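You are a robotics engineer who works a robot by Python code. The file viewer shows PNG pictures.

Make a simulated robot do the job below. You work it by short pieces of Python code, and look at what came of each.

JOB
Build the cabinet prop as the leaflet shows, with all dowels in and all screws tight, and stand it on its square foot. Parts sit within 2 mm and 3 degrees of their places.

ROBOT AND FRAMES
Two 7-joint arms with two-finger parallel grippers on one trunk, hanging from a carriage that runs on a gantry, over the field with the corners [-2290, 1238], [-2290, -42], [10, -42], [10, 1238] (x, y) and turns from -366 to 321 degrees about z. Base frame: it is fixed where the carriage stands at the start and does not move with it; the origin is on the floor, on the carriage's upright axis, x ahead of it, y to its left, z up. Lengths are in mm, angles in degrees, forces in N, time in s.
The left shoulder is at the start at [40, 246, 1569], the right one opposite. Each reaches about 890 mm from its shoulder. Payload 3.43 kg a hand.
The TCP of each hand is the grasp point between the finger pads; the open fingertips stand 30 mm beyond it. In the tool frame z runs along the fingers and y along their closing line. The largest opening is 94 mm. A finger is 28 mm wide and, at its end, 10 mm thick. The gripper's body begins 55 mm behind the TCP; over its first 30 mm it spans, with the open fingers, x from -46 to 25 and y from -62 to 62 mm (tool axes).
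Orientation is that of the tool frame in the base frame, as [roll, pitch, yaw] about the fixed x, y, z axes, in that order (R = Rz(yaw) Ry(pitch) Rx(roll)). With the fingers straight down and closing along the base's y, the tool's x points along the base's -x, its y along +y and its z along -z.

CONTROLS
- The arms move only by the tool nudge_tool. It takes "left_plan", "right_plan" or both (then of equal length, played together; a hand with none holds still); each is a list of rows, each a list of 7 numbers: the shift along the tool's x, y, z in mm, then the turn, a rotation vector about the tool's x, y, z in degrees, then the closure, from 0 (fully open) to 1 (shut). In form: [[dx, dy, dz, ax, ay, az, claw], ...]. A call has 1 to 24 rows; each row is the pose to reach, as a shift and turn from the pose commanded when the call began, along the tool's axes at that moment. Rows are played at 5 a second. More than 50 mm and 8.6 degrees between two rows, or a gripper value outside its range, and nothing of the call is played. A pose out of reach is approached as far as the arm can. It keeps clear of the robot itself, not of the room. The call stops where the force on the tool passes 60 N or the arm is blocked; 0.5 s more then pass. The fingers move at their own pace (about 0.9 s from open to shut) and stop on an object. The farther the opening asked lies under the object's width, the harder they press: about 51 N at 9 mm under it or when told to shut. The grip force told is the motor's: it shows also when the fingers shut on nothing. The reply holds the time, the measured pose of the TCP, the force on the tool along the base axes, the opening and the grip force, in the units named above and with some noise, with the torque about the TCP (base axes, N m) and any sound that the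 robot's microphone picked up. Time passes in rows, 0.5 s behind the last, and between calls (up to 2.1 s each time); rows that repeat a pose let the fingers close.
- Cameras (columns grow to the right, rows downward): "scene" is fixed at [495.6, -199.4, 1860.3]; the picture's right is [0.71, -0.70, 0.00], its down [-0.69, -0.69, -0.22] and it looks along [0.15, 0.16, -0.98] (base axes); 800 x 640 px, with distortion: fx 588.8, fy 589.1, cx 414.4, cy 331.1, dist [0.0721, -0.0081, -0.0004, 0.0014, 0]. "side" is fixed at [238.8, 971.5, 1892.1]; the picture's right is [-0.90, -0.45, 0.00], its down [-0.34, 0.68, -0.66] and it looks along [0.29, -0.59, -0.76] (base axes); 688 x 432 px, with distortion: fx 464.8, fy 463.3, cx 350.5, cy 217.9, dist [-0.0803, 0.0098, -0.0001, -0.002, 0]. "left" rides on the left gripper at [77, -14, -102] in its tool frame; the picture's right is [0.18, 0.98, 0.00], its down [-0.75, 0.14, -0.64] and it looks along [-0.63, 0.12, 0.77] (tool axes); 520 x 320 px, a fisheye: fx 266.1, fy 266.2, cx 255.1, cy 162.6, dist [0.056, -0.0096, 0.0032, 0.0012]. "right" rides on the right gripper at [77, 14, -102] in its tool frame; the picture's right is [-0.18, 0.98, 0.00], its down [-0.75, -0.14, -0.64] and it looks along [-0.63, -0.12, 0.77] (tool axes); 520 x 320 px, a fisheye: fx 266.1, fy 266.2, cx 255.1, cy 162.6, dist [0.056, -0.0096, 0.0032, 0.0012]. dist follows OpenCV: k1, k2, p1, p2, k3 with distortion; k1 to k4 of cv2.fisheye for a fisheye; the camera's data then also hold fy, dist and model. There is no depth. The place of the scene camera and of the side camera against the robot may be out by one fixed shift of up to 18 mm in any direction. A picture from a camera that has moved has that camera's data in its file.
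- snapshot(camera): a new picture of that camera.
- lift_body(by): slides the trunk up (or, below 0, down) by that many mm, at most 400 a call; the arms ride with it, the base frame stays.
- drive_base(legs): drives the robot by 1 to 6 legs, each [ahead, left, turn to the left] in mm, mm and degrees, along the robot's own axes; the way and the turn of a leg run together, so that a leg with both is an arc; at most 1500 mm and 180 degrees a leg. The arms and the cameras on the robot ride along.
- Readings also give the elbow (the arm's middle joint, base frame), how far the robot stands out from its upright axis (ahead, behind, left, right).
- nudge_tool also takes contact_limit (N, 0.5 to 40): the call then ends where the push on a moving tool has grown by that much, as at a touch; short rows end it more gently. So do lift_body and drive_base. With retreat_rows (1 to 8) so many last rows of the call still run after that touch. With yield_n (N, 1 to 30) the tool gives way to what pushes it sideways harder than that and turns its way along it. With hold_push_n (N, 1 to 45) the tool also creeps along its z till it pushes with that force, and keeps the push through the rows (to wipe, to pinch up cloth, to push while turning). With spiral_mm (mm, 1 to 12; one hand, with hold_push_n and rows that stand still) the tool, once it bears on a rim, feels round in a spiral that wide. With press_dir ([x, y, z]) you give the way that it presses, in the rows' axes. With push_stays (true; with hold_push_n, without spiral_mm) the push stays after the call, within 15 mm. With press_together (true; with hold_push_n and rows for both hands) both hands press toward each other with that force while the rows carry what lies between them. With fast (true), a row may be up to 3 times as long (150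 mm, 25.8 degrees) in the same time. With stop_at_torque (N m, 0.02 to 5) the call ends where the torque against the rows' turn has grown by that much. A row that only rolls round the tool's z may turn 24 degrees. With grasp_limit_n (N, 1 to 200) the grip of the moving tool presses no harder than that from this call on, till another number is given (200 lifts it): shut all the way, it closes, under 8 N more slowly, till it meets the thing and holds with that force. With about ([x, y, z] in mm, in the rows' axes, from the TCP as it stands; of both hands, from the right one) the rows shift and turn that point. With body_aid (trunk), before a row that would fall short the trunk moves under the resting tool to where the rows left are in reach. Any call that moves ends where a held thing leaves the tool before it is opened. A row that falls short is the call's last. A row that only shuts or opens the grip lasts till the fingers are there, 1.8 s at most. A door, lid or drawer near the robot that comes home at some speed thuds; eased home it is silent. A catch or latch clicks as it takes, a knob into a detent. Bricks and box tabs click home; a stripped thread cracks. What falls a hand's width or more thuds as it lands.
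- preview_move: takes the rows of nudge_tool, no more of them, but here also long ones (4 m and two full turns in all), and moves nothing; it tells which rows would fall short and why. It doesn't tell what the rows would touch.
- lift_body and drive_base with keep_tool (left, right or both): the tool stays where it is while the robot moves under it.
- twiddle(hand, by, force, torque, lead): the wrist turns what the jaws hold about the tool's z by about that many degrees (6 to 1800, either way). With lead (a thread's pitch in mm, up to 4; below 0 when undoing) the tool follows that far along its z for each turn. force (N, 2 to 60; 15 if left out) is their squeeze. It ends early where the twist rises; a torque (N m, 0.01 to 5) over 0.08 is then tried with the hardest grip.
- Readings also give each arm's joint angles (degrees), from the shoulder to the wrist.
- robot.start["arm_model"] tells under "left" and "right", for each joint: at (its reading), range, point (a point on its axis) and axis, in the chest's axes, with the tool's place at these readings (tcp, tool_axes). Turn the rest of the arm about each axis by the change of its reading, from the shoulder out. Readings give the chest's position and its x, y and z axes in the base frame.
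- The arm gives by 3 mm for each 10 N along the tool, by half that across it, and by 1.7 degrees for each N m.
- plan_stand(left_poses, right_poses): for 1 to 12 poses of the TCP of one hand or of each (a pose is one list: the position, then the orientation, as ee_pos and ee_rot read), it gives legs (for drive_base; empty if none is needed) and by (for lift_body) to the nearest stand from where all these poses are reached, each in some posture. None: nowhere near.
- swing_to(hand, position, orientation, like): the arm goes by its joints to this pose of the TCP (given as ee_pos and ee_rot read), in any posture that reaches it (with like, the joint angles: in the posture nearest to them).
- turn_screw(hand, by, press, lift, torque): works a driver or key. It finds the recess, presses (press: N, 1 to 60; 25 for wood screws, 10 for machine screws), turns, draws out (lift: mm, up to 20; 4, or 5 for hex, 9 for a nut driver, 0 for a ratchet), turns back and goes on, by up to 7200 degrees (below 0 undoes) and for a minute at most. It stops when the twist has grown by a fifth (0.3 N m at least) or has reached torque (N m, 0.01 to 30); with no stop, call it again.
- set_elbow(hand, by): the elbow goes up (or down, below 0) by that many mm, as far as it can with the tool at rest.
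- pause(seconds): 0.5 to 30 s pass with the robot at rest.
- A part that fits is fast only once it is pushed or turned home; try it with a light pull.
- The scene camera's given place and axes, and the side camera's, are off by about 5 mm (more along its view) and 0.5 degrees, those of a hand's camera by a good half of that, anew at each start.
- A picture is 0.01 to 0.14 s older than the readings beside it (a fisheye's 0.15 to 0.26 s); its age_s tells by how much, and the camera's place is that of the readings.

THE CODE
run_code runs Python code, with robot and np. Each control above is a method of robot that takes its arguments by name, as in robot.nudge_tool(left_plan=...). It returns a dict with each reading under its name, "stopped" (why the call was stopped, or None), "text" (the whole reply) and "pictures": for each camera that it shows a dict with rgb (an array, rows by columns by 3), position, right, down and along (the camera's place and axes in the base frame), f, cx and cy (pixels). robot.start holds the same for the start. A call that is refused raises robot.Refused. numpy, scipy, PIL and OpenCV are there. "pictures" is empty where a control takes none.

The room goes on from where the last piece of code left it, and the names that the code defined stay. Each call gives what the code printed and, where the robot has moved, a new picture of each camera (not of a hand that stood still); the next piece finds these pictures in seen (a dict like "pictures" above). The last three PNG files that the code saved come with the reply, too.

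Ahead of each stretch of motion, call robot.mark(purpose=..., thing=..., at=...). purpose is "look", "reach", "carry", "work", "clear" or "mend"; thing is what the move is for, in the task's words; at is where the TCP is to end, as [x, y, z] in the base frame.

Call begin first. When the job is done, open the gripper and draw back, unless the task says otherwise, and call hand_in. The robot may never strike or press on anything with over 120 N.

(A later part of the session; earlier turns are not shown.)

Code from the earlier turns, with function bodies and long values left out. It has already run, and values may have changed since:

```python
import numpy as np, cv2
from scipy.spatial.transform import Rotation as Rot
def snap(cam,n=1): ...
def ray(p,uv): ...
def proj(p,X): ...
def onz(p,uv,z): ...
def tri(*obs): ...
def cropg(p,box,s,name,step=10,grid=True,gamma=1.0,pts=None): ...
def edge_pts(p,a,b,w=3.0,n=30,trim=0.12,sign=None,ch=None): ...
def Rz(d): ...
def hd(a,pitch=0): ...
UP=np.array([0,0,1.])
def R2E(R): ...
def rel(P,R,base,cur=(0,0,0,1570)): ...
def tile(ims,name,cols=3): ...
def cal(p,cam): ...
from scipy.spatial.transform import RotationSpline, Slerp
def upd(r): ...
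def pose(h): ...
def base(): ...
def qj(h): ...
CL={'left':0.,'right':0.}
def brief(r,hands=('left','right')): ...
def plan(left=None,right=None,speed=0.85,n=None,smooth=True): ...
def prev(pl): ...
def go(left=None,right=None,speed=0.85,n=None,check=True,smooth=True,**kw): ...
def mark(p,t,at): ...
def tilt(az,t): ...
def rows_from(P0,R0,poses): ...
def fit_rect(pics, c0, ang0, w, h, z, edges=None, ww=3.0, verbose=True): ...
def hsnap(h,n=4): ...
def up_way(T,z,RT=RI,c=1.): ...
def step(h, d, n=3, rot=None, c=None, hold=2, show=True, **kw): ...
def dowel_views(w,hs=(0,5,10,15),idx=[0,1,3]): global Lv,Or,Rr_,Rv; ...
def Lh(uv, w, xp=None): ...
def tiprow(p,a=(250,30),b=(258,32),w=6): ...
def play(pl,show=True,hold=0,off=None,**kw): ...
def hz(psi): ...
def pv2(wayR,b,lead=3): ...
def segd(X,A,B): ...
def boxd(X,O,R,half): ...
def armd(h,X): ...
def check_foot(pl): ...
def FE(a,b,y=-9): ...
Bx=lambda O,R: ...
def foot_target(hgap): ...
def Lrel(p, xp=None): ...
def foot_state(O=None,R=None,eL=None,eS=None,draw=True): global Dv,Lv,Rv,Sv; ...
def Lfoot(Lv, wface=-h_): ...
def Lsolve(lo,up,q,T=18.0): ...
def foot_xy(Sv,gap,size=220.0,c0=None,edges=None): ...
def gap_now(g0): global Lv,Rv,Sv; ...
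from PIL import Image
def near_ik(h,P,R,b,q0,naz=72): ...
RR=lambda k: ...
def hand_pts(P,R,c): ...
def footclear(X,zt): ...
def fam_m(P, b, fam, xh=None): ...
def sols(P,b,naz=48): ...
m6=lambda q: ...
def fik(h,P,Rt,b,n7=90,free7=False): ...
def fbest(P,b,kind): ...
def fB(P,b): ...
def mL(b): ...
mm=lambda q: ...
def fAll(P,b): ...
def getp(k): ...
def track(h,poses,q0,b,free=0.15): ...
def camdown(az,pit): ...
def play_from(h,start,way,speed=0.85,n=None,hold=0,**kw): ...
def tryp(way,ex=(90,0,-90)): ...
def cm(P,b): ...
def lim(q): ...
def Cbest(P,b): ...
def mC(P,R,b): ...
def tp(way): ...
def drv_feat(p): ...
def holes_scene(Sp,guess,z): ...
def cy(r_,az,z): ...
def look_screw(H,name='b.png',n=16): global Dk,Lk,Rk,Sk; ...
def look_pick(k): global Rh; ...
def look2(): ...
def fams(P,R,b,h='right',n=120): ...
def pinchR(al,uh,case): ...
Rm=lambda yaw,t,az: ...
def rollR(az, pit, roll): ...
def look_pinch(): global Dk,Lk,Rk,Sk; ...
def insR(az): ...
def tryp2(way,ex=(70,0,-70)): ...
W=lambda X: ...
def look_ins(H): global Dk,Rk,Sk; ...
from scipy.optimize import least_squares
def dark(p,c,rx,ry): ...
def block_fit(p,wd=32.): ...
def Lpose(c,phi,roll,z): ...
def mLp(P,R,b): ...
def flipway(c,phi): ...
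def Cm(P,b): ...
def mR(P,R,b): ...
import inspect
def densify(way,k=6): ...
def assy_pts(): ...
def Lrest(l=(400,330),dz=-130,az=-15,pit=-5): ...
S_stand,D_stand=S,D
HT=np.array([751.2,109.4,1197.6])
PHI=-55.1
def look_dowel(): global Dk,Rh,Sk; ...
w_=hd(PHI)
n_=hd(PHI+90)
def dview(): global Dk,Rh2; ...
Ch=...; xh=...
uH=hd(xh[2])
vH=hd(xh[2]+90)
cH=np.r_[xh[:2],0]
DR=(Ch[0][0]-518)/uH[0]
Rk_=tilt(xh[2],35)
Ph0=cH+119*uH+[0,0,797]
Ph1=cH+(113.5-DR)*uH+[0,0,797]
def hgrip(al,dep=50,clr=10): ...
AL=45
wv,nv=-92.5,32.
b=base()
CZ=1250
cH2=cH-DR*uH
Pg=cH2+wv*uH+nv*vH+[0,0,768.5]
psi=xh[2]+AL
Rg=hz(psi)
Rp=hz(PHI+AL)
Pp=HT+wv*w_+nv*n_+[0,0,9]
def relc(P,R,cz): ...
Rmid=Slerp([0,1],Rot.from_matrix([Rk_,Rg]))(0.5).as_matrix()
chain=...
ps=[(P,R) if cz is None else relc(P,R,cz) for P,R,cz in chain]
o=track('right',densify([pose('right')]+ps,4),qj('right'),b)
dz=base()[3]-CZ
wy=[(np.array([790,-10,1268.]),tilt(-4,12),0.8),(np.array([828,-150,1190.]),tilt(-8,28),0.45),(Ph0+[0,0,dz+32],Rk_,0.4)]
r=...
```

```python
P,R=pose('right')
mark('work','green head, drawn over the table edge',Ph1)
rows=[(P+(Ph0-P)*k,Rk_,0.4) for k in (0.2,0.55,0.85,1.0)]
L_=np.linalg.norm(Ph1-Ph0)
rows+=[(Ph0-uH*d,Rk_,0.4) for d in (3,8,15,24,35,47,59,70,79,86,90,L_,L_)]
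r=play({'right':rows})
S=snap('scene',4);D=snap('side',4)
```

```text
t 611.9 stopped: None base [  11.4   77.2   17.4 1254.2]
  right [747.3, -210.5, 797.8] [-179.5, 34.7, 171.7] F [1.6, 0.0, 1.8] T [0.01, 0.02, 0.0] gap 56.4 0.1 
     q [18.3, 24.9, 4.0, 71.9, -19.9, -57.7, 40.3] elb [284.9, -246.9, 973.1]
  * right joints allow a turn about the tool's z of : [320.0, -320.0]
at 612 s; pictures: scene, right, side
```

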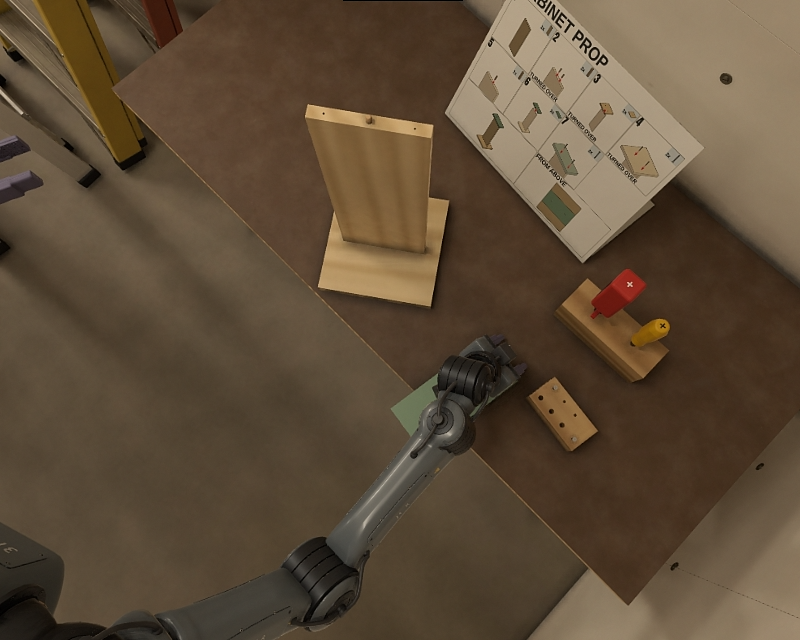

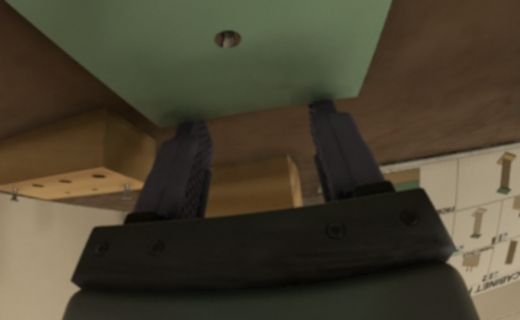

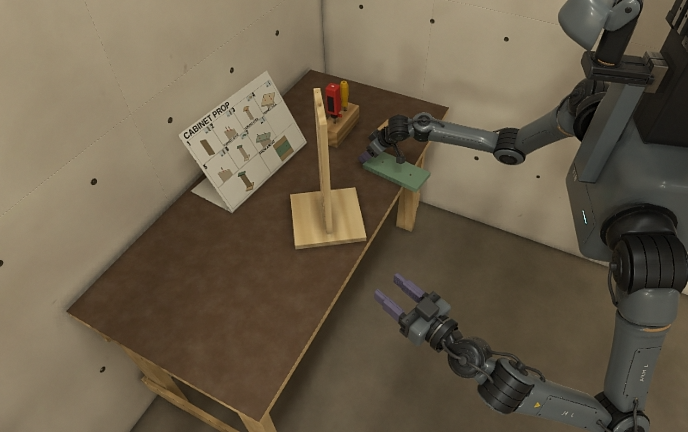

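```python
xh2,Ch2=fit_rect([('scene',S),('side',D)],cH2[:2],-8.6,220,100,777.6,edges=[{2:(0.6,0.97),3:(0.03,0.5)},{0:(0.03,0.4),3:(0.1,0.9)}],ww=3)
uH=hd(xh2[2]);vH=hd(xh2[2]+90);cH2=np.r_[xh2[:2],0]
Pg=cH2+wv*uH+nv*vH+[0,0,768.5];psi=xh2[2]+AL;Rg=hz(psi)
print(Pg,'tip corner',Pg+Rg@[14,0,30.5])
P,R=pose('right')
sl=Slerp([0,1],Rot.from_matrix([Rk_,Rg]))
Ppre=Pg-85*hd(psi)
wy=[(P+[3,0,45],Rk_,0.4),(np.array([640,-205,875.]),sl(0.35).as_matrix(),0.4),(np.array([510,-200,850.]),sl(0.8).as_matrix(),0.4),(Ppre,Rg,0.4)]
pl=plan(right=wy);print(len(pl['right']),prev(pl))
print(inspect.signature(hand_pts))
def hp(P,R,c):
    g=93.9*(1-c)/2;o=[]
    for x in(-14,14):
        for y in(-g-14,-g,g,g+14):
            for z in (30.5,15,0,-25,-55):o.append((x,y,z))
    for x in(-46,25):
        for y in(-62,0,62):
            for z in(-55,-85,-130):o.append((x,y,z))
    for x in(57,97):
        for y in(-6,34):
            for z in(-82,-122):o.append((x,y,z))
    return P+np.array(o)@R.T
def boxdist(X,c,ang,half):
    l=np.abs((X-c)@Rz(ang))-half;return (np.linalg.norm(np.maximum(l,0),axis=1)+np.minimum(l.max(1),0)).min()
for P_,R_,c in pl['right']:
    X=hp(P_,R_,c);print(np.round(P_),'head %.0f'%boxdist(X,cH2+[0,0,768.5],xh2[2],np.array([110,50,9])),'table %.0f'%boxdist(X,np.array([919,48,739.4]),0,np.array([330,700,20])))
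```

```text
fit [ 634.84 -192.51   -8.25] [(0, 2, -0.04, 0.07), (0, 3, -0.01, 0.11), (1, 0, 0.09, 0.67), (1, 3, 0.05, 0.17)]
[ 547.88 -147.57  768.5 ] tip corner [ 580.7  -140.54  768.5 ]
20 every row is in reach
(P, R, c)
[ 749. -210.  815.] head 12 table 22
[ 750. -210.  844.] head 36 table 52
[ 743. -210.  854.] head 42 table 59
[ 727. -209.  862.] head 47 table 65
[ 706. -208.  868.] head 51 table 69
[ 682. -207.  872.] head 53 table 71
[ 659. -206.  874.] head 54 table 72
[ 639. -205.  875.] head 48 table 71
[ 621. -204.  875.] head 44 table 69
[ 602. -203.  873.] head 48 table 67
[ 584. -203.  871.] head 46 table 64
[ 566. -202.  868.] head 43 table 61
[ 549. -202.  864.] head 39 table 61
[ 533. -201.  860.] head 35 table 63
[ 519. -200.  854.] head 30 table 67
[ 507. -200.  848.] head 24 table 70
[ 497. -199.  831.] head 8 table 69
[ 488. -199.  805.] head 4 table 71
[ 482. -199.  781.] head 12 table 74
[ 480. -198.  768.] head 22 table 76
at 612 s; pictures: scene, side
```

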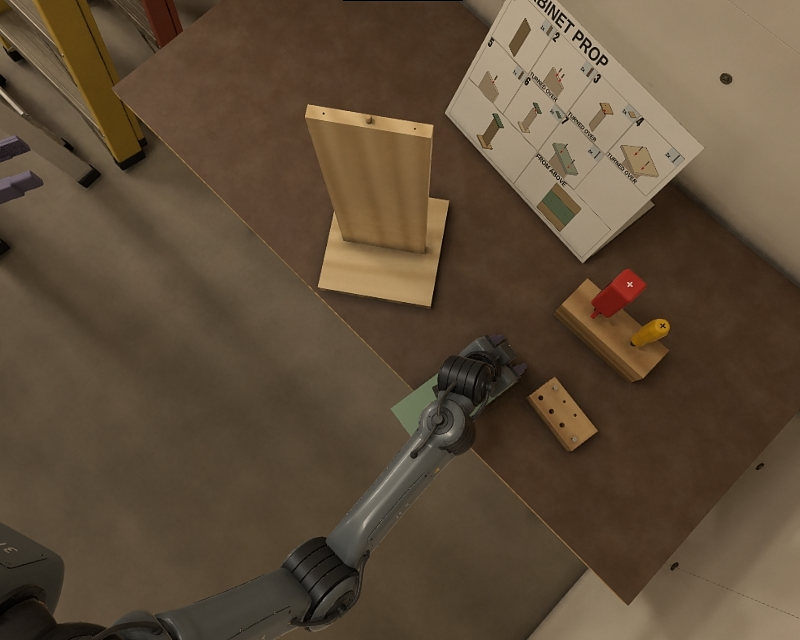

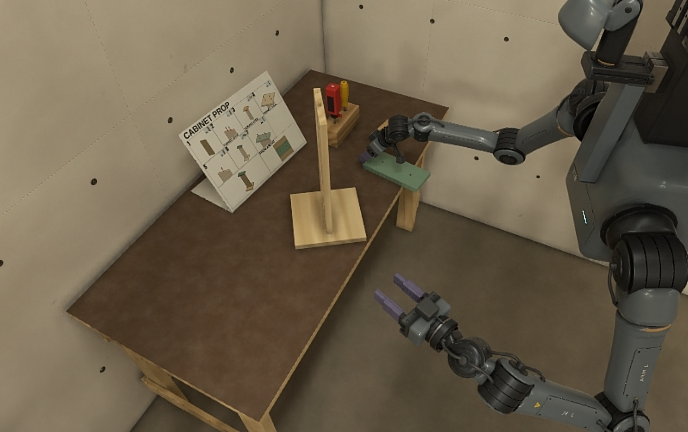

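```python
Ppre=Pg-66*hd(psi)
wy=[(P+[3,0,45],Rk_,0.4),(np.array([635,-205,876.]),sl(0.35).as_matrix(),0.4),(np.array([495,-203,850.]),sl(0.82).as_matrix(),0.45),(np.array([470,-203,790.]),Rg,0.5),(Ppre,Rg,0.5)]
pl=plan(right=wy);t=prev(pl);print(len(pl['right']),t)
dm=[boxdist(hp(*x),cH2+[0,0,768.5],xh2[2],np.array([110,50,9])) for x in pl['right']];print(np.round(dm))
if 'every row is in reach' in t and min(dm[1:])>10:
    mark('reach','green head',Pg)
    r=play(pl,hold=1)
    S=snap('scene',4);D=snap('side',4)
    xh2,Ch2=fit_rect([('scene',S),('side',D)],cH2[:2],-8.3,220,100,777.6,edges=[{0:(0.3,0.95),1:(0.05,0.95),2:(0.05,0.95),3:(0.03,0.3)},{0:(0.3,0.9),1:(0.1,0.9)}],ww=3)
    Rh=hsnap('right',4);qr=cal(Rh,'right')
    Image.fromarray(cropg(Rh,(100,0,420,220),3,None,step=20,pts=proj(qr,list(Ch2)+list(Ch2-[0,0,18])))).save('b.png')
```

```text
21 every row is in reach
[12. 36. 42. 48. 52. 54. 55. 50. 47. 51. 48. 45. 42. 38. 34. 29. 23. 17. 20. 11. 14.]
t 616.9 stopped: None base [  11.4   77.3   17.4 1249.6]
  right [494.7, -185.8, 767.5] [-90.0, 0.1, -53.1] F [-0.3, 0.8, 1.1] T [-0.01, -0.02, -0.01] gap 46.3 0.2 
     q [-22.1, 50.6, -33.8, 83.1, 40.5, 34.2, -37.1] elb [136.6, -401.7, 1029.9]
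  * right joints allow a turn about the tool's z of : [280.0, -150.0]
fit [ 634.55 -192.67   -8.34] [(0, 0, 0.08, 0.07), (0, 1, 0.18, 0.05), (0, 2, 0.08, 0.08), (0, 3, -0.08, 0.14), (1, 0, -0.03, 0.39), (1, 1, -0.27, 0.13)]
at 617 s; pictures: scene, right, side, b.png
```

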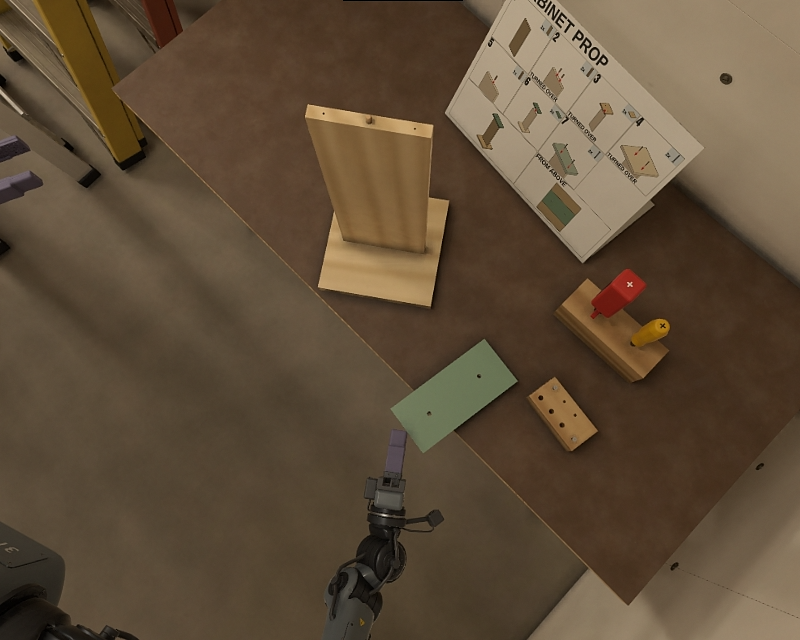

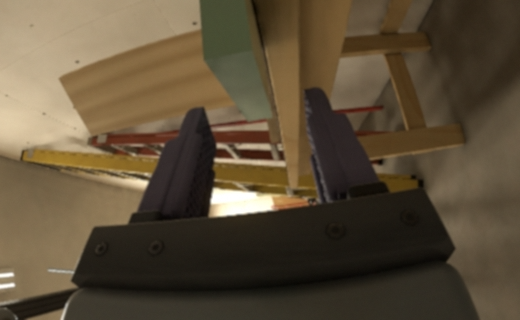

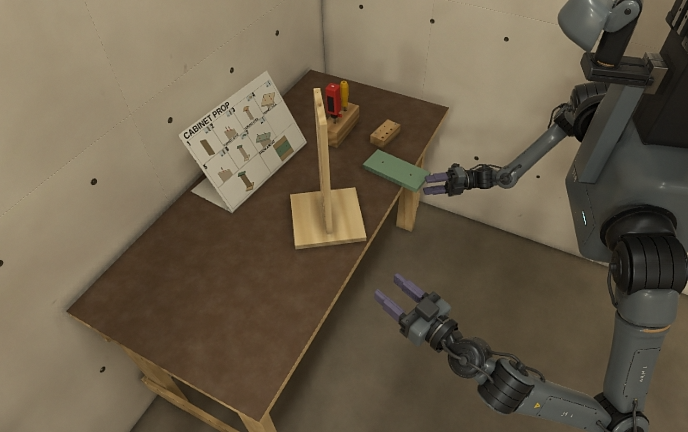

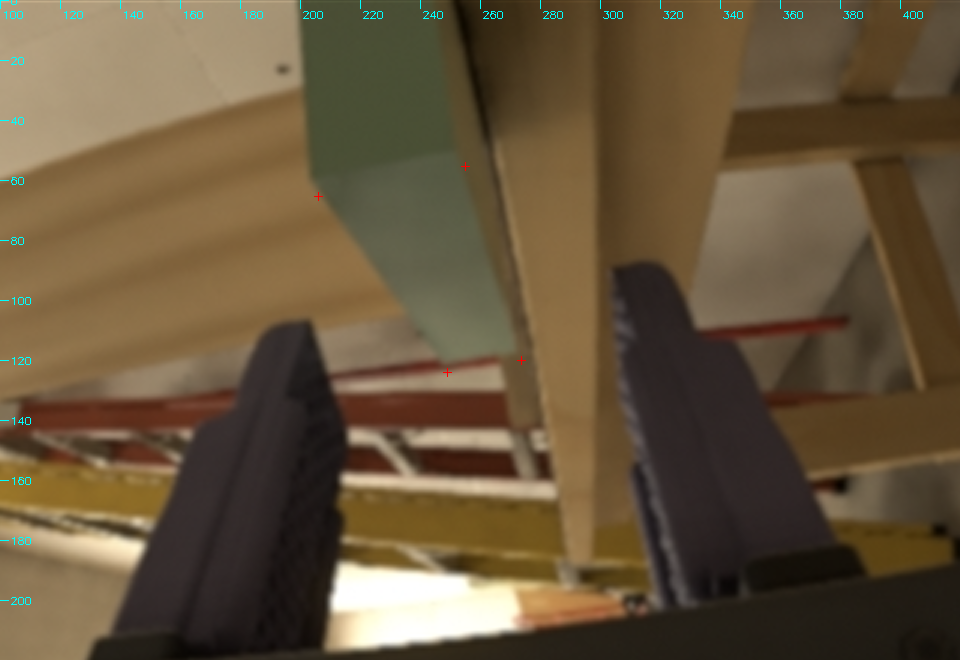

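```python
uH=hd(xh2[2]);vH=hd(xh2[2]+90);cH2=np.r_[xh2[:2],0]
Pg=cH2+(wv+1.2)*uH+nv*vH+[0,0,769.7];psi=xh2[2]+AL;Rg=hz(psi)
P,R=pose('right')
rows=[(P+(Pg-P)*k,Rg,0.5+0.15*k) for k in (0.08,0.28,0.55,0.8,0.95,1,1)]
r=play({'right':rows})
Rh=hsnap('right',2)
P,R=pose('right');print(P-Pg)
if not r['stopped'] and np.linalg.norm(P-Pg)<3:
    mark('carry','green head',Pp)
    rows=[(P,R,1.0),(P,R,1.0)]+[(P+[0,0,d],R,1.0) for d in (3,10,19,25,27,27,27)]
    r=play({'right':rows})
```

```text
t 618.6 stopped: None base [  11.4   77.2   17.4 1249.6]
  right [549.3, -147.1, 769.4] [-89.9, 0.0, -53.5] F [0.1, 0.0, -0.3] T [-0.02, 0.03, -0.02] gap 33.7 0.1 
     q [-12.4, 47.5, -35.7, 80.4, 34.0, 30.5, -39.6] elb [169.6, -380.8, 1010.7]
  * right joints allow a turn about the tool's z of : [280.0, -150.0]
[ 0.44  0.67 -0.3 ]
t 621.2 stopped: None base [  11.4   77.3   17.4 1249.6]
  right [548.3, -147.1, 796.3] [-89.6, 0.0, -53.4] F [-0.4, 0.2, -3.0] T [0.11, 0.22, -0.01] gap 21.9 51.6 
     q [-14.6, 51.0, -34.6, 86.5, 34.6, 27.0, -39.5] elb [167.5, -396.4, 1024.7]
  * left_mean force : [-0.21, -0.3, -0.15]
  * right_mean force : [0.03, -0.16, -2.33]
  * right joints allow a turn about the tool's z of : [280.0, -150.0]
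at 621 s; pictures: scene, right, side
```

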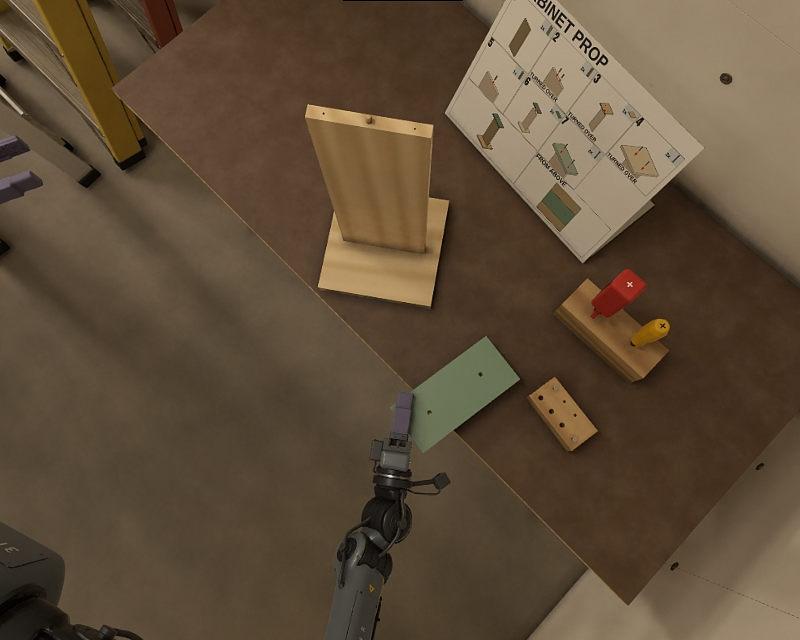

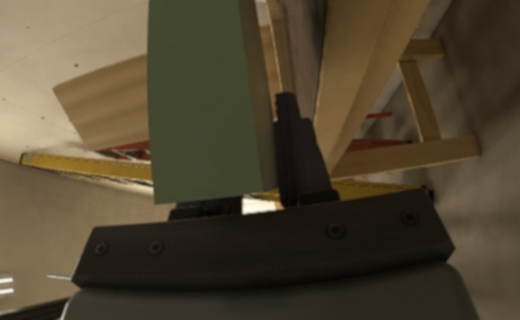

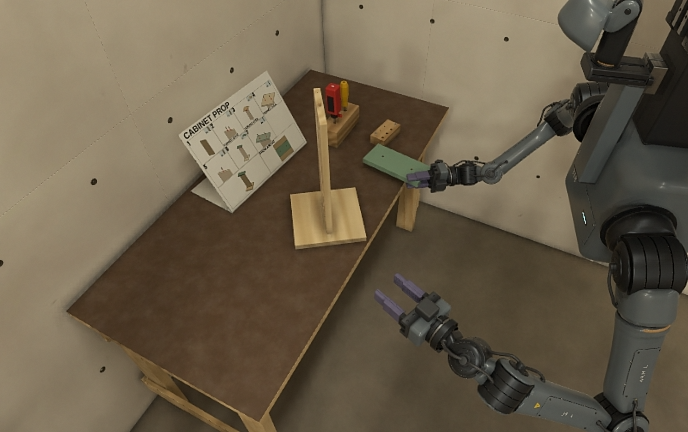

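```python
HC=np.array([[-110,-50,9],[110,-50,9],[110,50,9],[-110,50,9],[-110,-50,-9],[110,-50,-9],[110,50,-9],[-110,50,-9]],float)
def fit_box(pics,c0,R0,edges,prior=1.5,ww=2.5,verbose=True,pts=None):
    # pics: list of (calibrated cam q, picture p); edges: per picture list of (i,j,t0,t1); pts: list of (k,Xobj,uv)
    x=np.zeros(7)
    def T(x): return c0+x[:3],Rot.from_rotvec(np.radians(x[3:6])).as_matrix()@R0
    for it in range(3):
        c,R=T(x);dat=[]
        for k,(q,p) in enumerate(pics):
            for i,j,t0,t1 in edges[k]:
                A=HC[i]+(HC[j]-HC[i])*t0;B=HC[i]+(HC[j]-HC[i])*t1
                a,b_=proj(q,[c+R@A,c+R@B]);uv=edge_pts(p,a,b_,ww if it==0 else 1.5,n=25,trim=0)
                dat.append((k,i,j,ray(q,uv)))
        def res(x):
            c,R=T(x);r=[]
            for k,i,j,d in dat:
                q=pics[k][0];A=c+R@HC[i]-q['position'];B=c+R@HC[j]-q['position'];nn=np.cross(A,B);nn/=np.linalg.norm(nn)
                sg=np.sign(-(c-q['position'])@nn)
                r.append(sg*(d@nn)*q['f']-x[6])
            if pts:
                for k,Xo,uv in pts: r.append(2.5*(proj(pics[k][0],[c+R@np.array(Xo,float)])[0]-uv))
            return r
        sol=least_squares(lambda x:np.r_[np.concatenate(res(x)),x[3:5]/prior*0.3,x[6]*1.0],x,loss='cauchy',f_scale=0.4);x=sol.x
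    c,R=T(x)
    if verbose:
        rr=res(x);print('c',c,'yaw %.2f'%np.degrees(np.arctan2(R[1,0],R[0,0])),'slope u %.2f v %.2f'%(np.degrees(R[2,0]),np.degrees(R[2,1])),'bias %.2f'%x[6])
        print('  ',[(k,i,j,round(float(np.median(r)),2),round(float(np.median(np.abs(r-np.median(r)))),2)) for (k,i,j,d),r in zip(dat,rr)],[np.round(r/2.5,2) for r in rr[len(dat):]])
    return c,R
S=snap('scene',8);D=snap('side',12);P,R=pose('right')
c0=cH2+[0,0,768.5+27];R0=Rz(xh2[2])
qs,qd=cal(S,'scene'),cal(D,'side')
cc,Rc=fit_box([(qs,S),(qd,D)],c0,R0,[[(0,1,.05,.95),(1,2,.05,.95),(2,3,.05,.7),(3,0,.6,.95)],[(0,1,.1,.9),(1,2,.1,.9),(6,7,.1,.7)]])
print('in tool',R.T@(cc-P),R.T@Rc)
X=cc+HC@Rc.T
tile([cropg(S,(380,325,530,460),5,None,pts=proj(qs,X)),cropg(D,(350,135,450,200),8,None,pts=proj(qd,X))],'a.png',2)
```

```text
c [ 634.47 -192.59  795.52] yaw -8.34 slope u -0.04 v 0.27 bias 0.05
   [(0, 0, 1, 0.01, 0.04), (0, 1, 2, -0.01, 0.03), (0, 2, 3, 0.01, 0.04), (0, 3, 0, 0.03, 0.17), (1, 0, 1, -0.01, 0.07), (1, 1, 2, -0.01, 0.03), (1, 6, 7, 0.03, 0.1)] []
in tool [87.9   1.08 42.05] [[ 0.71 -0.71  0.  ]
 [ 0.01  0.   -1.  ]
 [ 0.71  0.71  0.  ]]
at 621 s; pictures: a.png
```

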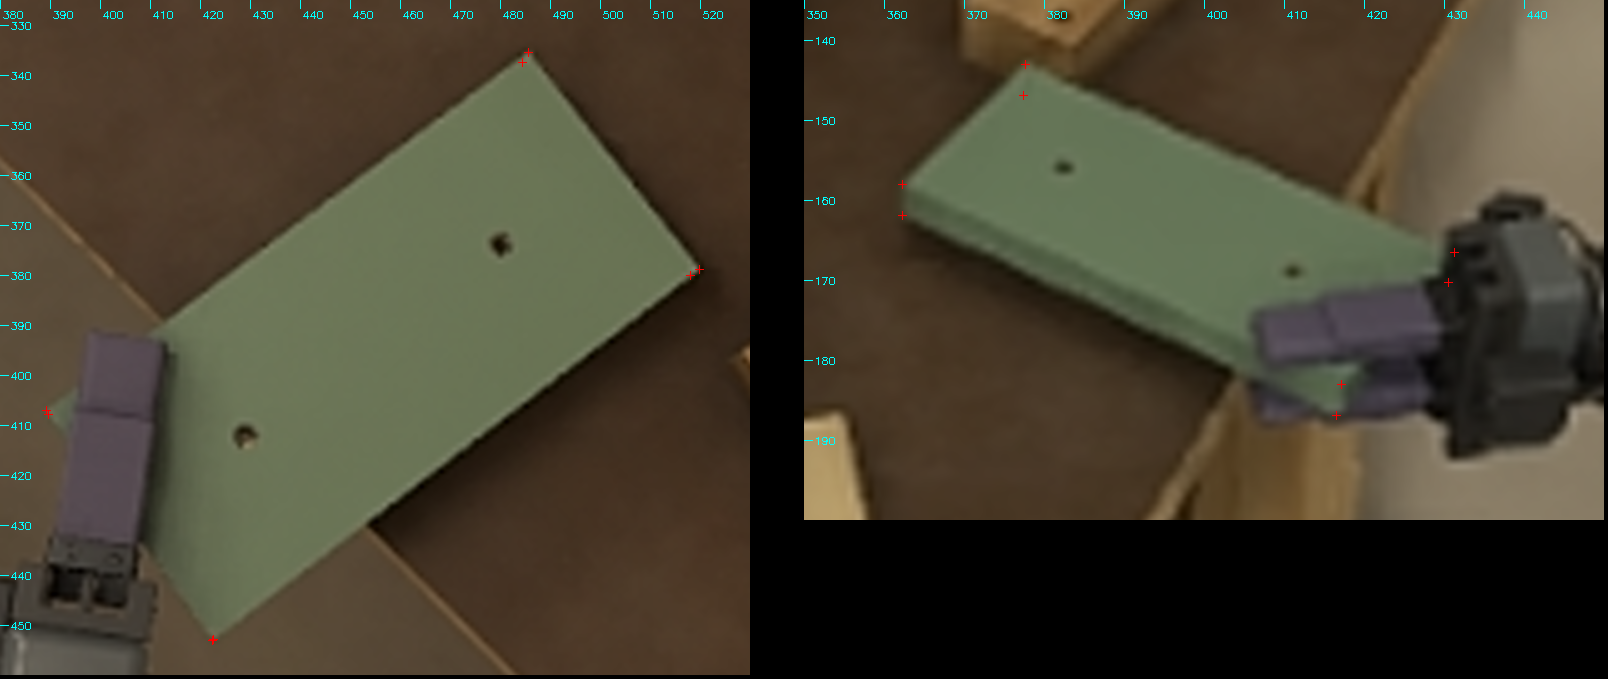

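```python
Hin=(R.T@(cc-P),R.T@Rc)
def head_tcp(c,Rh_):
    Rt=Rh_@Hin[1].T;return c-Rt@Hin[0],Rt
Pp,Rp=head_tcp(HT+[0,0,9],Rz(PHI));print(Pp,R2E(Rp))
postc=HT-[0,0,210];posth=np.array([80,9,210.])
def postclear(P_,R_,c=0.77):
    g=np.linspace(-1,1,23);Hd=np.array([[110*a,50*b_,-9] for a in g for b_ in g[::2]])
    Xh=P_+R_@Hin[0]+Hd@(R_@Hin[1]).T
    return boxdist(hp(P_,R_,c),postc,PHI,posth),boxdist(Xh,postc,PHI,posth)
b=base()
for cz in (1350,1420,1480,1540):
    P1=P+[0,0,cz-b[3]]
    wy=[(P1,R),(np.array([590,-120,1160.]),hz(27)),(np.array([630,0,1243.]),hz(12)),(np.array([672,140,1245.]),hz(-4)),(Pp+[0,0,18],Rp),(Pp,Rp)]
    ps=[rel(a,b_,(b[0],b[1],b[2],cz),cur=b) for a,b_ in densify(wy,4)]
    print(cz,robot.preview_move(right_plan=rows_from(*pose('right'),[(a,b_,1.0) for a,b_ in ps]))['text'][:200])
    o=track('right',ps,qj('right'),b)
    print(np.round(np.array([x for x in o if x is not None],float)[::4]))
print([np.round(postclear(a,b_)).tolist() for a,b_ in densify(wy,4)])
```

```text
[ 725.31  203.34 1207.17] [-89.7624962934216, -0.21578906127567804, -100.16039695849071]
1350 every row is in reach
[[ -15.   51.  -34.   87.   34.   27.  -40.   50.  165. -396. 1024.]
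 [ -29.   80.  -10.  128.   38.  -16.  -32.   16.  219. -465. 1180.]
 [  11.   29.  -23.  129.   33.  -47.  -82.   15.  250. -268.  958.]
 [  29.   -8.  -34.   99.   65.  -27. -118.   15.  277.  -29.  969.]
 [  43.  -13.  -39.   68.   70.  -23. -102.   10.  324.   19. 1030.]
 [  41.  -15.  -35.   67.   68.  -19. -102.    8.  311.   23. 1022.]]
1420 every row is in reach
[[ -15.   51.  -34.   87.   34.   27.  -40.   50.  165. -396. 1024.]
 [ -22.   66.  -19.  120.   34.   -7.  -40.   24.  189. -446. 1103.]
 [   5.   32.  -28.  124.   37.  -36.  -78.   20.  226. -288.  958.]
 [  23.   -5.  -35.   94.   61.  -22. -108.   18.  257.  -53.  951.]
 [  39.  -14.  -38.   61.   67.  -17.  -94.    9.  306.   16. 1013.]
 [  38.  -14.  -37.   59.   66.  -14.  -92.    9.  302.   17. 1010.]]
1480 every row is in reach
[[ -15.   51.  -34.   87.   34.   27.  -40.   50.  165. -396. 1024.]
 [ -12.   64.  -35.  111.   40.   -2.  -40.   33.  204. -431. 1083.]
 [   6.   36.  -36.  117.   43.  -28.  -72.   27.  230. -307.  970.]
 [  21.   -2.  -39.   88.   61.  -18.  -98.   21.  253.  -72.  944.]
 [  38.  -14.  -40.   52.   66.  -13.  -84.    9.  302.   16. 1009.]
 [  39.  -13.  -44.   47.   68.  -15.  -78.   10.  308.   14. 1013.]]
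1540 every row is in reach
[[ -15.   51.  -34.   87.   34.   27.  -40.   50.  165. -396. 1024.]
 [ -13.   53.  -31.  101.   35.    7.  -44.   43.  178. -402. 1032.]
 [   0.   30.  -32.  109.   39.  -18.  -72.   35.  196. -285.  948.]
 [  18.   -4.  -36.   80.   57.  -10.  -92.   19.  233.  -67.  937.]
 [  39.  -18.  -37.   36.   65.   -4.  -74.    5.  297.   35. 1020.]
 [  42.  -19.  -40.   26.   65.   -5.  -66.    4.  303.   46. 1034.]]
[[274.0, 201.0], [261.0, 201.0], [248.0, 200.0], [235.0, 198.0], [222.0, 195.0], [196.0, 172.0], [171.0, 149.0], [145.0, 126.0], [121.0, 108.0], [93.0, 83.0], [66.0, 61.0], [41.0, 45.0], [23.0, 37.0], [18.0, 32.0], [13.0, 27.0], [8.0, 23.0], [14.0, 18.0], [14.0, 14.0], [14.0, 9.0], [14.0, 4.0], [14.0, 0.0]]
at 621 s; pictures: scene, side
```

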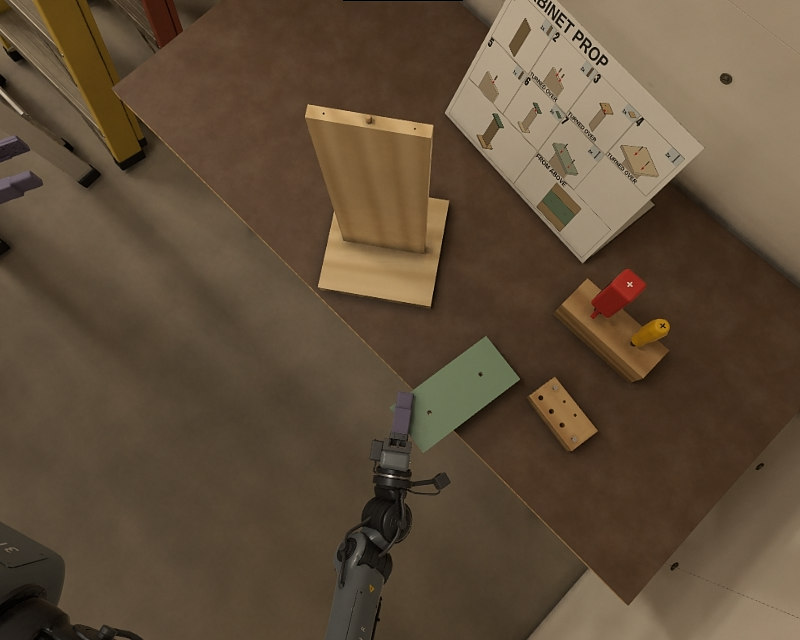

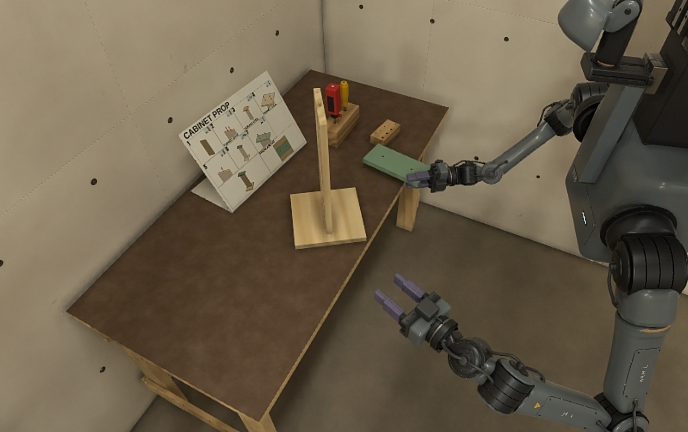

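```python
mark('carry','green head',Pp)
r=upd(robot.lift_body(by=200));brief(r,['right'])
wy=[(np.array([590,-115,1165.]),hz(27),1.0),(np.array([625,5,1243.]),hz(12),1.0),(np.array([672,160,1245.]),hz(-6),1.0),(Pp+[-8,3,26],Rp,1.0),(Pp+[0,0,16],Rp,1.0)]
pl=plan(right=wy,speed=0.7);t=prev(pl);print(len(pl['right']),t)
cl=np.array([postclear(a,b_) for a,b_,c in pl['right']]);print(np.round(cl.T))
if 'every row is in reach' in t and cl.min()>10:
    r=play(pl,hold=2)
```

```text
t 624.2 stopped: None base [  11.4   77.2   17.4 1450.6]
  right [549.2, -146.7, 995.3] [-89.8, -0.1, -53.5] F [0.0, 0.4, -2.8] T [0.1, 0.26, 0.0] gap 21.9 50.9 
     q [-13.9, 51.7, -36.2, 86.5, 35.8, 26.4, -38.8] elb [171.4, -396.5, 1227.0]
19 every row is in reach
[[271. 266. 258. 248. 237. 223. 205. 185. 164. 142. 118.  94.  70.  47.  27.  22.  19.  16.  14.]
 [203. 205. 205. 204. 199. 192. 182. 164. 144. 124. 102.  82.  63.  48.  39.  37.  33.  26.  16.]]
t 628.7 stopped: None base [  11.4   77.2   17.4 1450.4]
  right [724.2, 202.3, 1223.5] [-89.7, -0.1, -99.8] F [0.0, -0.6, -2.0] T [0.24, 0.1, -0.01] gap 21.9 51.0 
     q [37.8, -13.2, -38.6, 57.7, 66.2, -14.6, -89.1] elb [302.2, 12.6, 1208.4]
  * left_mean force : [0.1, 0.37, 0.17]
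  * right_mean force : [-0.06, 0.3, -2.33]
  * right joints allow a turn about the tool's z of : [30.0, -290.0]
at 629 s; pictures: scene, right, left, side
```

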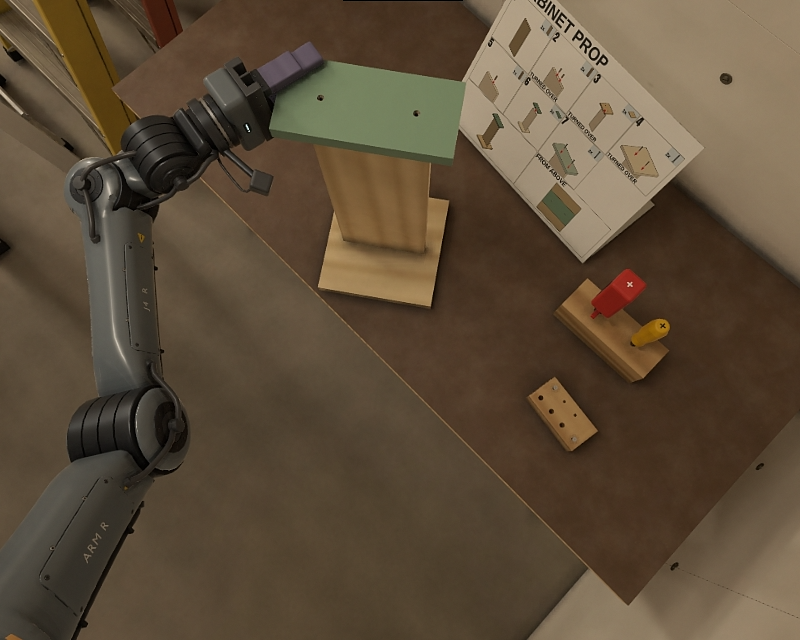

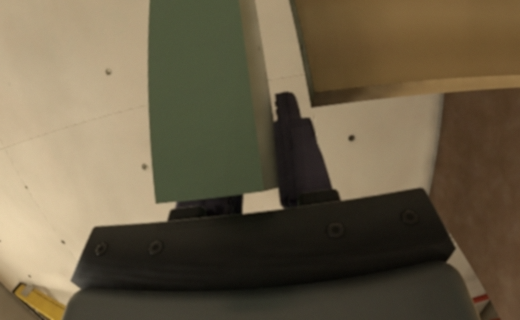

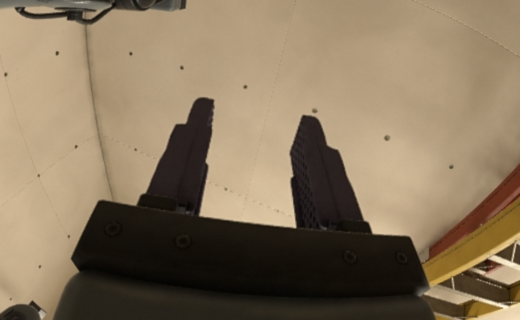

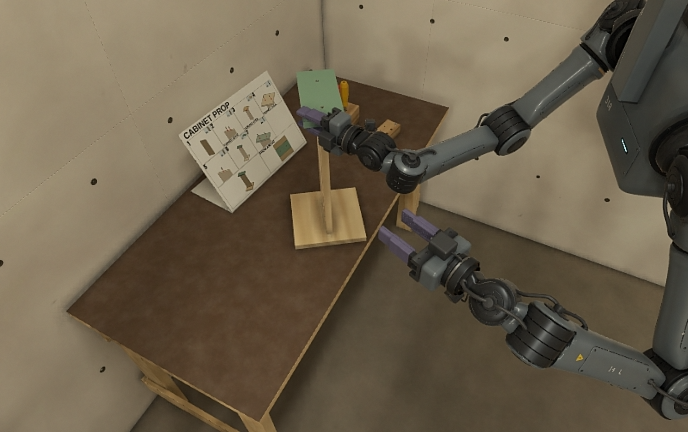

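```python
Spre,Dpre=S,D
# post top from the unoccluded pictures
qs,qd=cal(Spre,'scene'),cal(Dpre,'side')
pa=dark(Spre,(323.3,113),3,3);pb=dark(Spre,(414.5,128.5),3,3);pc=dark(S_stand,(369,121),5,5);print(pa,pb,pc,dark(S_stand,(323.3,113),3,3),dark(S_stand,(414.5,128.5),3,3))
dc=dark(D_stand,(319.4,105),3,2);print(dc, tri((qs,np.array(pc[:2])),(qd,np.array(dc[:2]))))
for z in (1197.6,):
    A,B=onz(qs,np.array([pa[:2],pb[:2]]),z);print(A,B,(A+B)/2,np.linalg.norm(A-B),np.degrees(np.arctan2(*(B-A)[1::-1])))
def head_now(dz=None,show=True):
    global S,D,cc,Rc
    S=snap('scene',8);D=snap('side',12);P,R=pose('right')
    c0=P+R@Hin[0];R0=R@Hin[1]
    qs,qd=cal(S,'scene'),cal(D,'side')
    pts=[]
    for s in(-58,58):
        uv=proj(qs,[c0+R0@[s,0,9]])[0]
    cc,Rc=fit_box([(qs,S),(qd,D)],c0,R0,[[(4,5,.08,.2),(4,5,.88,.98),(0,1,.1,.95),(1,2,.05,.5),(2,3,.05,.7),(3,0,.62,.85)],[(0,1,.5,.95),(1,2,.1,.9),(2,3,.05,.5)]],ww=2.5)
    print('from hand',c0,'yaw %.2f'%np.degrees(np.arctan2(R0[1,0],R0[0,0])),'slope u %.2f v %.2f'%(np.degrees(R0[2,0]),np.degrees(R0[2,1])))
    X=cc+HC@Rc.T;Hh=cc+np.array([[-58,0,9],[58,0,9]])@Rc.T
    bot=cc-9*Rc[:,2];e=bot-HT;print('hole-HT  w %.2f n %.2f z %.2f'%(e@w_,e@n_,e[2]))
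    if show: tile([cropg(S,(260,40,480,180),5,None,pts=proj(qs,np.r_[X,Hh])),cropg(D,(285,60,365,150),8,None,pts=proj(qd,np.r_[X,Hh]))],'a.png',2)
    return e
e=head_now()
```

```text
[323.24 113.21] [414.46 128.46] [368.83 120.98] [323.44 113.34] [414.51 128.51]
[319.36 105.12] (array([ 751.25,  109.73, 1197.5 ]), [array([ 0., -0.]), array([0., 0.])])
[ 718.02  157.25 1197.6 ] [ 784.46   62.27 1197.6 ] [ 751.24  109.76 1197.6 ] 115.917011062023 -55.024226331990306
c [ 751.67  107.7  1223.08] yaw -54.60 slope u -0.21 v -0.21 bias 0.15
   [(0, 4, 5, -0.06, 0.11), (0, 4, 5, -0.04, 0.13), (0, 0, 1, 0.03, 0.07), (0, 1, 2, 0.01, 0.07), (0, 2, 3, 0.0, 0.1), (0, 3, 0, 0.01, 0.1), (1, 0, 1, 0.07, 0.07), (1, 1, 2, -0.08, 0.15), (1, 2, 3, -0.02, 0.14)] []
from hand [ 750.68  108.53 1222.8 ] yaw -54.74 slope u -0.04 v 0.13
hole-HT  w 1.63 n -0.63 z 16.48
at 629 s; pictures: none, as the robot has not moved
```

```python
HT=np.array([751.25,109.75,1197.6]);PHI=-55.03;w_=hd(PHI);n_=hd(PHI+90)
def head_move(dz,gain=1.0,n=3,hold=2,yaw=True,**kw):
    P,R=pose('right');bot=cc-9*Rc[:,2]
    dR=Rot.from_matrix(Rz(PHI)@Rc.T).as_rotvec()*(gain if yaw else 0)
    d=(HT-bot)*gain;d[2]=dz
    Rn=Rot.from_rotvec(dR).as_matrix();Pn=bot+d+Rn@(P-bot)
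    print('move',Pn-P,np.degrees(dR))
    return step('right',Pn-P,n=n,rot=np.degrees(dR),hold=hold,**kw)
r=head_move(-4.7,0.9)
e=head_now(show=False)
```

```text
move [ 0.26  2.03 -4.9 ] [-0.04 -0.26 -0.39]
t 629.7 stopped: None base [  11.4   77.2   17.4 1450.4]
  right [725.6, 203.5, 1218.0] [-89.5, 0.0, -100.3] F [0.7, 0.5, -2.0] T [0.23, 0.07, 0.02] gap 21.9 51.0 
     q [38.3, -14.0, -38.4, 55.4, 66.4, -13.4, -87.9] elb [299.9, 20.3, 1209.7]
  * left_mean force : [-0.15, 0.21, -0.53]
  * right_mean force : [-0.2, 0.32, -2.34]
  * right joints allow a turn about the tool's z of : [30.0, -290.0]
c [ 751.54  109.08 1218.66] yaw -55.06 slope u -0.29 v 0.08 bias 0.12
   [(0, 4, 5, -0.09, 0.1), (0, 4, 5, -0.04, 0.12), (0, 0, 1, 0.03, 0.09), (0, 1, 2, 0.01, 0.1), (0, 2, 3, -0.03, 0.09), (0, 3, 0, 0.03, 0.08), (1, 0, 1, 0.07, 0.12), (1, 1, 2, -0.04, 0.12), (1, 2, 3, 0.01, 0.14)] []
from hand [ 751.27  109.5  1217.29] yaw -55.24 slope u 0.03 v 0.34
hole-HT  w 0.67 n -0.13 z 12.06
at 630 s; pictures: scene, right, side
```

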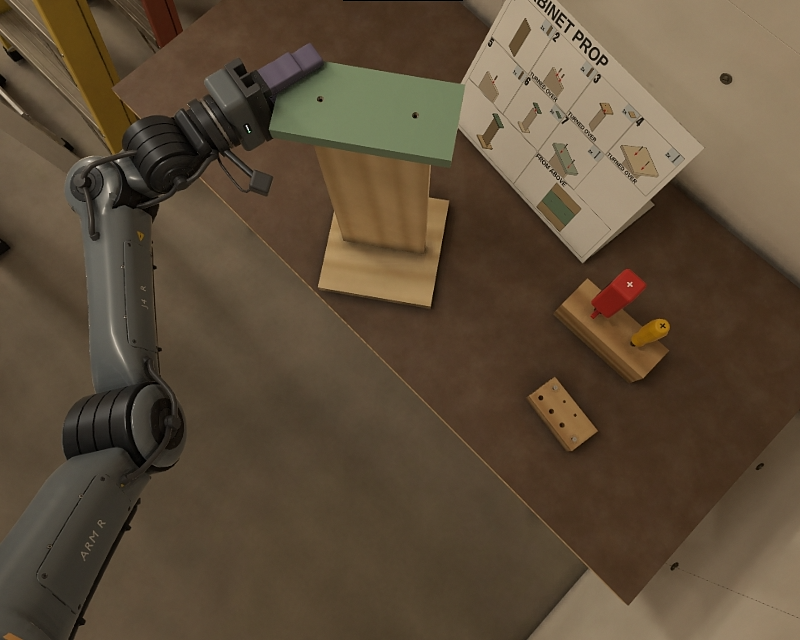

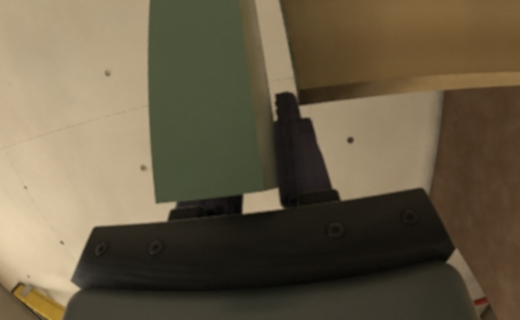

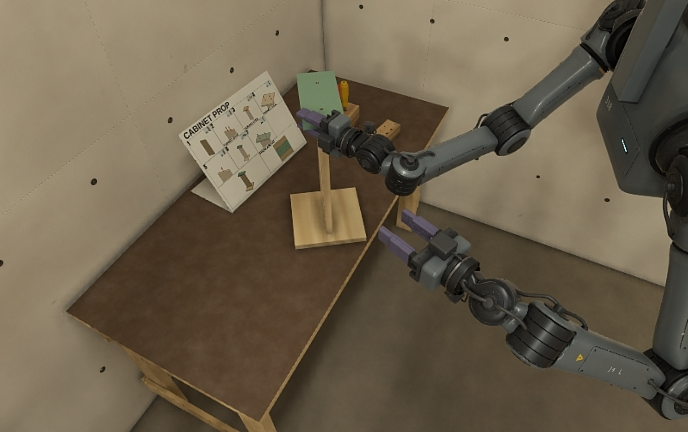

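```python
mark('work','green head onto its dowel',Pp)
P,R=pose('right')
dl=-0.6*w_+0.1*n_
rows=[(P+dl*min(1,d/2)+[0,0,-d],R,1.0) for d in (1,2,3.5,5,6.5,8,9.5,11,12,13)]
r=play({'right':rows},contact_limit=6)
e=head_now(show=False)
```

```text
t 631.9 stopped: stopped in row 8 (right hand): the force on the tool changed by as much as was asked; the commanded pose now lies on the row's line, as far along as the tool got base [  11.4   77.2   17.4 1450.3]
  right [723.7, 204.8, 1212.0] [-89.4, -0.6, -100.5] F [0.0, -0.1, 1.0] T [0.1, 0.13, -0.01] gap 21.9 51.3 
     q [38.2, -14.3, -38.3, 53.7, 66.4, -12.5, -87.2] elb [301.4, 23.2, 1210.7]
  * right joints allow a turn about the tool's z of : [20.0, -290.0]
  * stopped in row 8 (right hand) : the force on the tool changed by as much as was asked; the commanded pose now lies on the row's line, as far along as the tool got
c [ 751.23  109.44 1212.45] yaw -55.03 slope u 0.04 v -0.15 bias 0.11
   [(0, 4, 5, -0.05, 0.18), (0, 4, 5, -0.05, 0.09), (0, 0, 1, 0.01, 0.1), (0, 1, 2, 0.02, 0.14), (0, 2, 3, 0.0, 0.1), (0, 3, 0, -0.0, 0.07), (1, 0, 1, 0.09, 0.09), (1, 1, 2, -0.06, 0.1), (1, 2, 3, 0.02, 0.13)] []
from hand [ 749.04  110.71 1212.28] yaw -55.44 slope u 0.53 v -0.02
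hole-HT  w 0.25 n -0.22 z 5.85
at 632 s; pictures: scene, right, side
```

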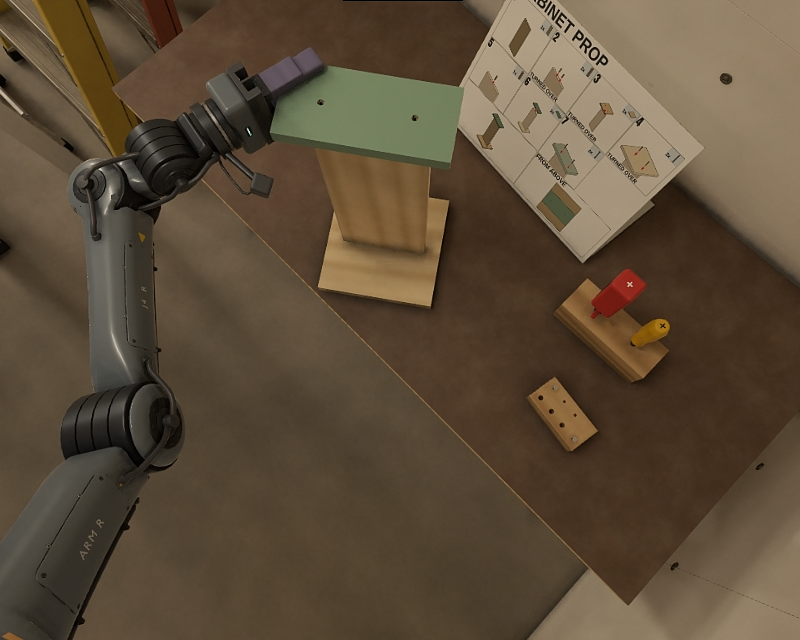

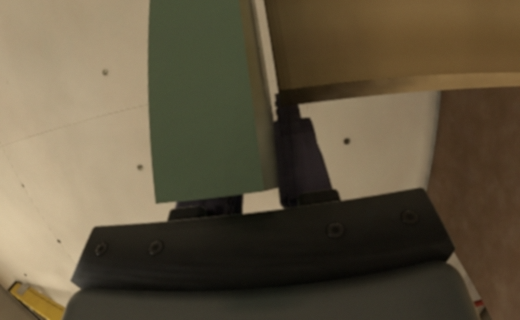

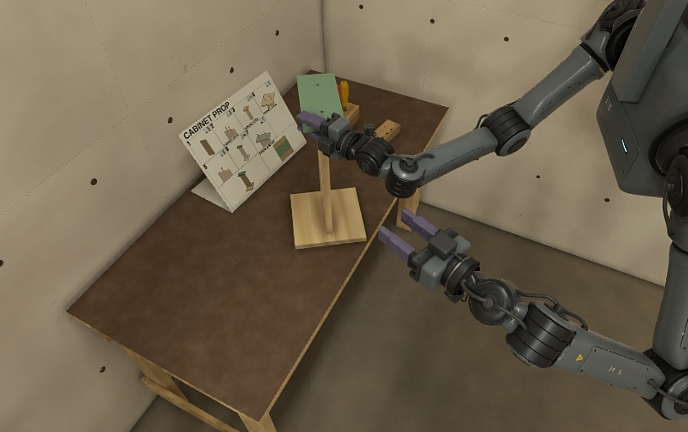

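```python
P,R=pose('right')
lev=(HT-P)*[1,1,0];ax=np.cross(UP,lev/np.linalg.norm(lev))   # positive turn dips the far end
rows=[(P+[0,0,-d],Rot.from_rotvec(np.radians(0.28*d)*ax).as_matrix()@R,1.0) for d in (1,2,3,4,5,6,7,7,7)]
r=play({'right':rows},contact_limit=14)
e=head_now(show=False)
```

```text
t 633.9 stopped: None base [  11.4   77.2   17.4 1451.7]
  right [726.1, 204.3, 1210.2] [-89.7, 0.0, -101.0] F [-2.0, -1.3, 10.1] T [-0.7, 0.11, -0.27] gap 21.9 51.0 
     q [38.5, -14.9, -37.7, 52.6, 66.5, -12.2, -86.4] elb [301.4, 23.1, 1213.3]
  * left_mean force : [0.09, 0.4, 0.39]
  * right_mean force : [-2.03, -1.27, 9.93]
  * right joints allow a turn about the tool's z of : [20.0, -290.0]
c [ 751.35  109.46 1210.35] yaw -55.48 slope u -0.08 v -0.12 bias 0.09
   [(0, 4, 5, -0.06, 0.21), (0, 4, 5, -0.05, 0.1), (0, 0, 1, 0.02, 0.09), (0, 1, 2, -0.01, 0.11), (0, 2, 3, -0.01, 0.09), (0, 3, 0, 0.01, 0.07), (1, 0, 1, 0.07, 0.1), (1, 1, 2, -0.06, 0.09), (1, 2, 3, 0.0, 0.11)] []
from hand [ 750.61  109.99 1209.34] yaw -55.94 slope u -0.11 v 0.20
hole-HT  w 0.28 n -0.10 z 3.75
at 634 s; pictures: scene, side
```

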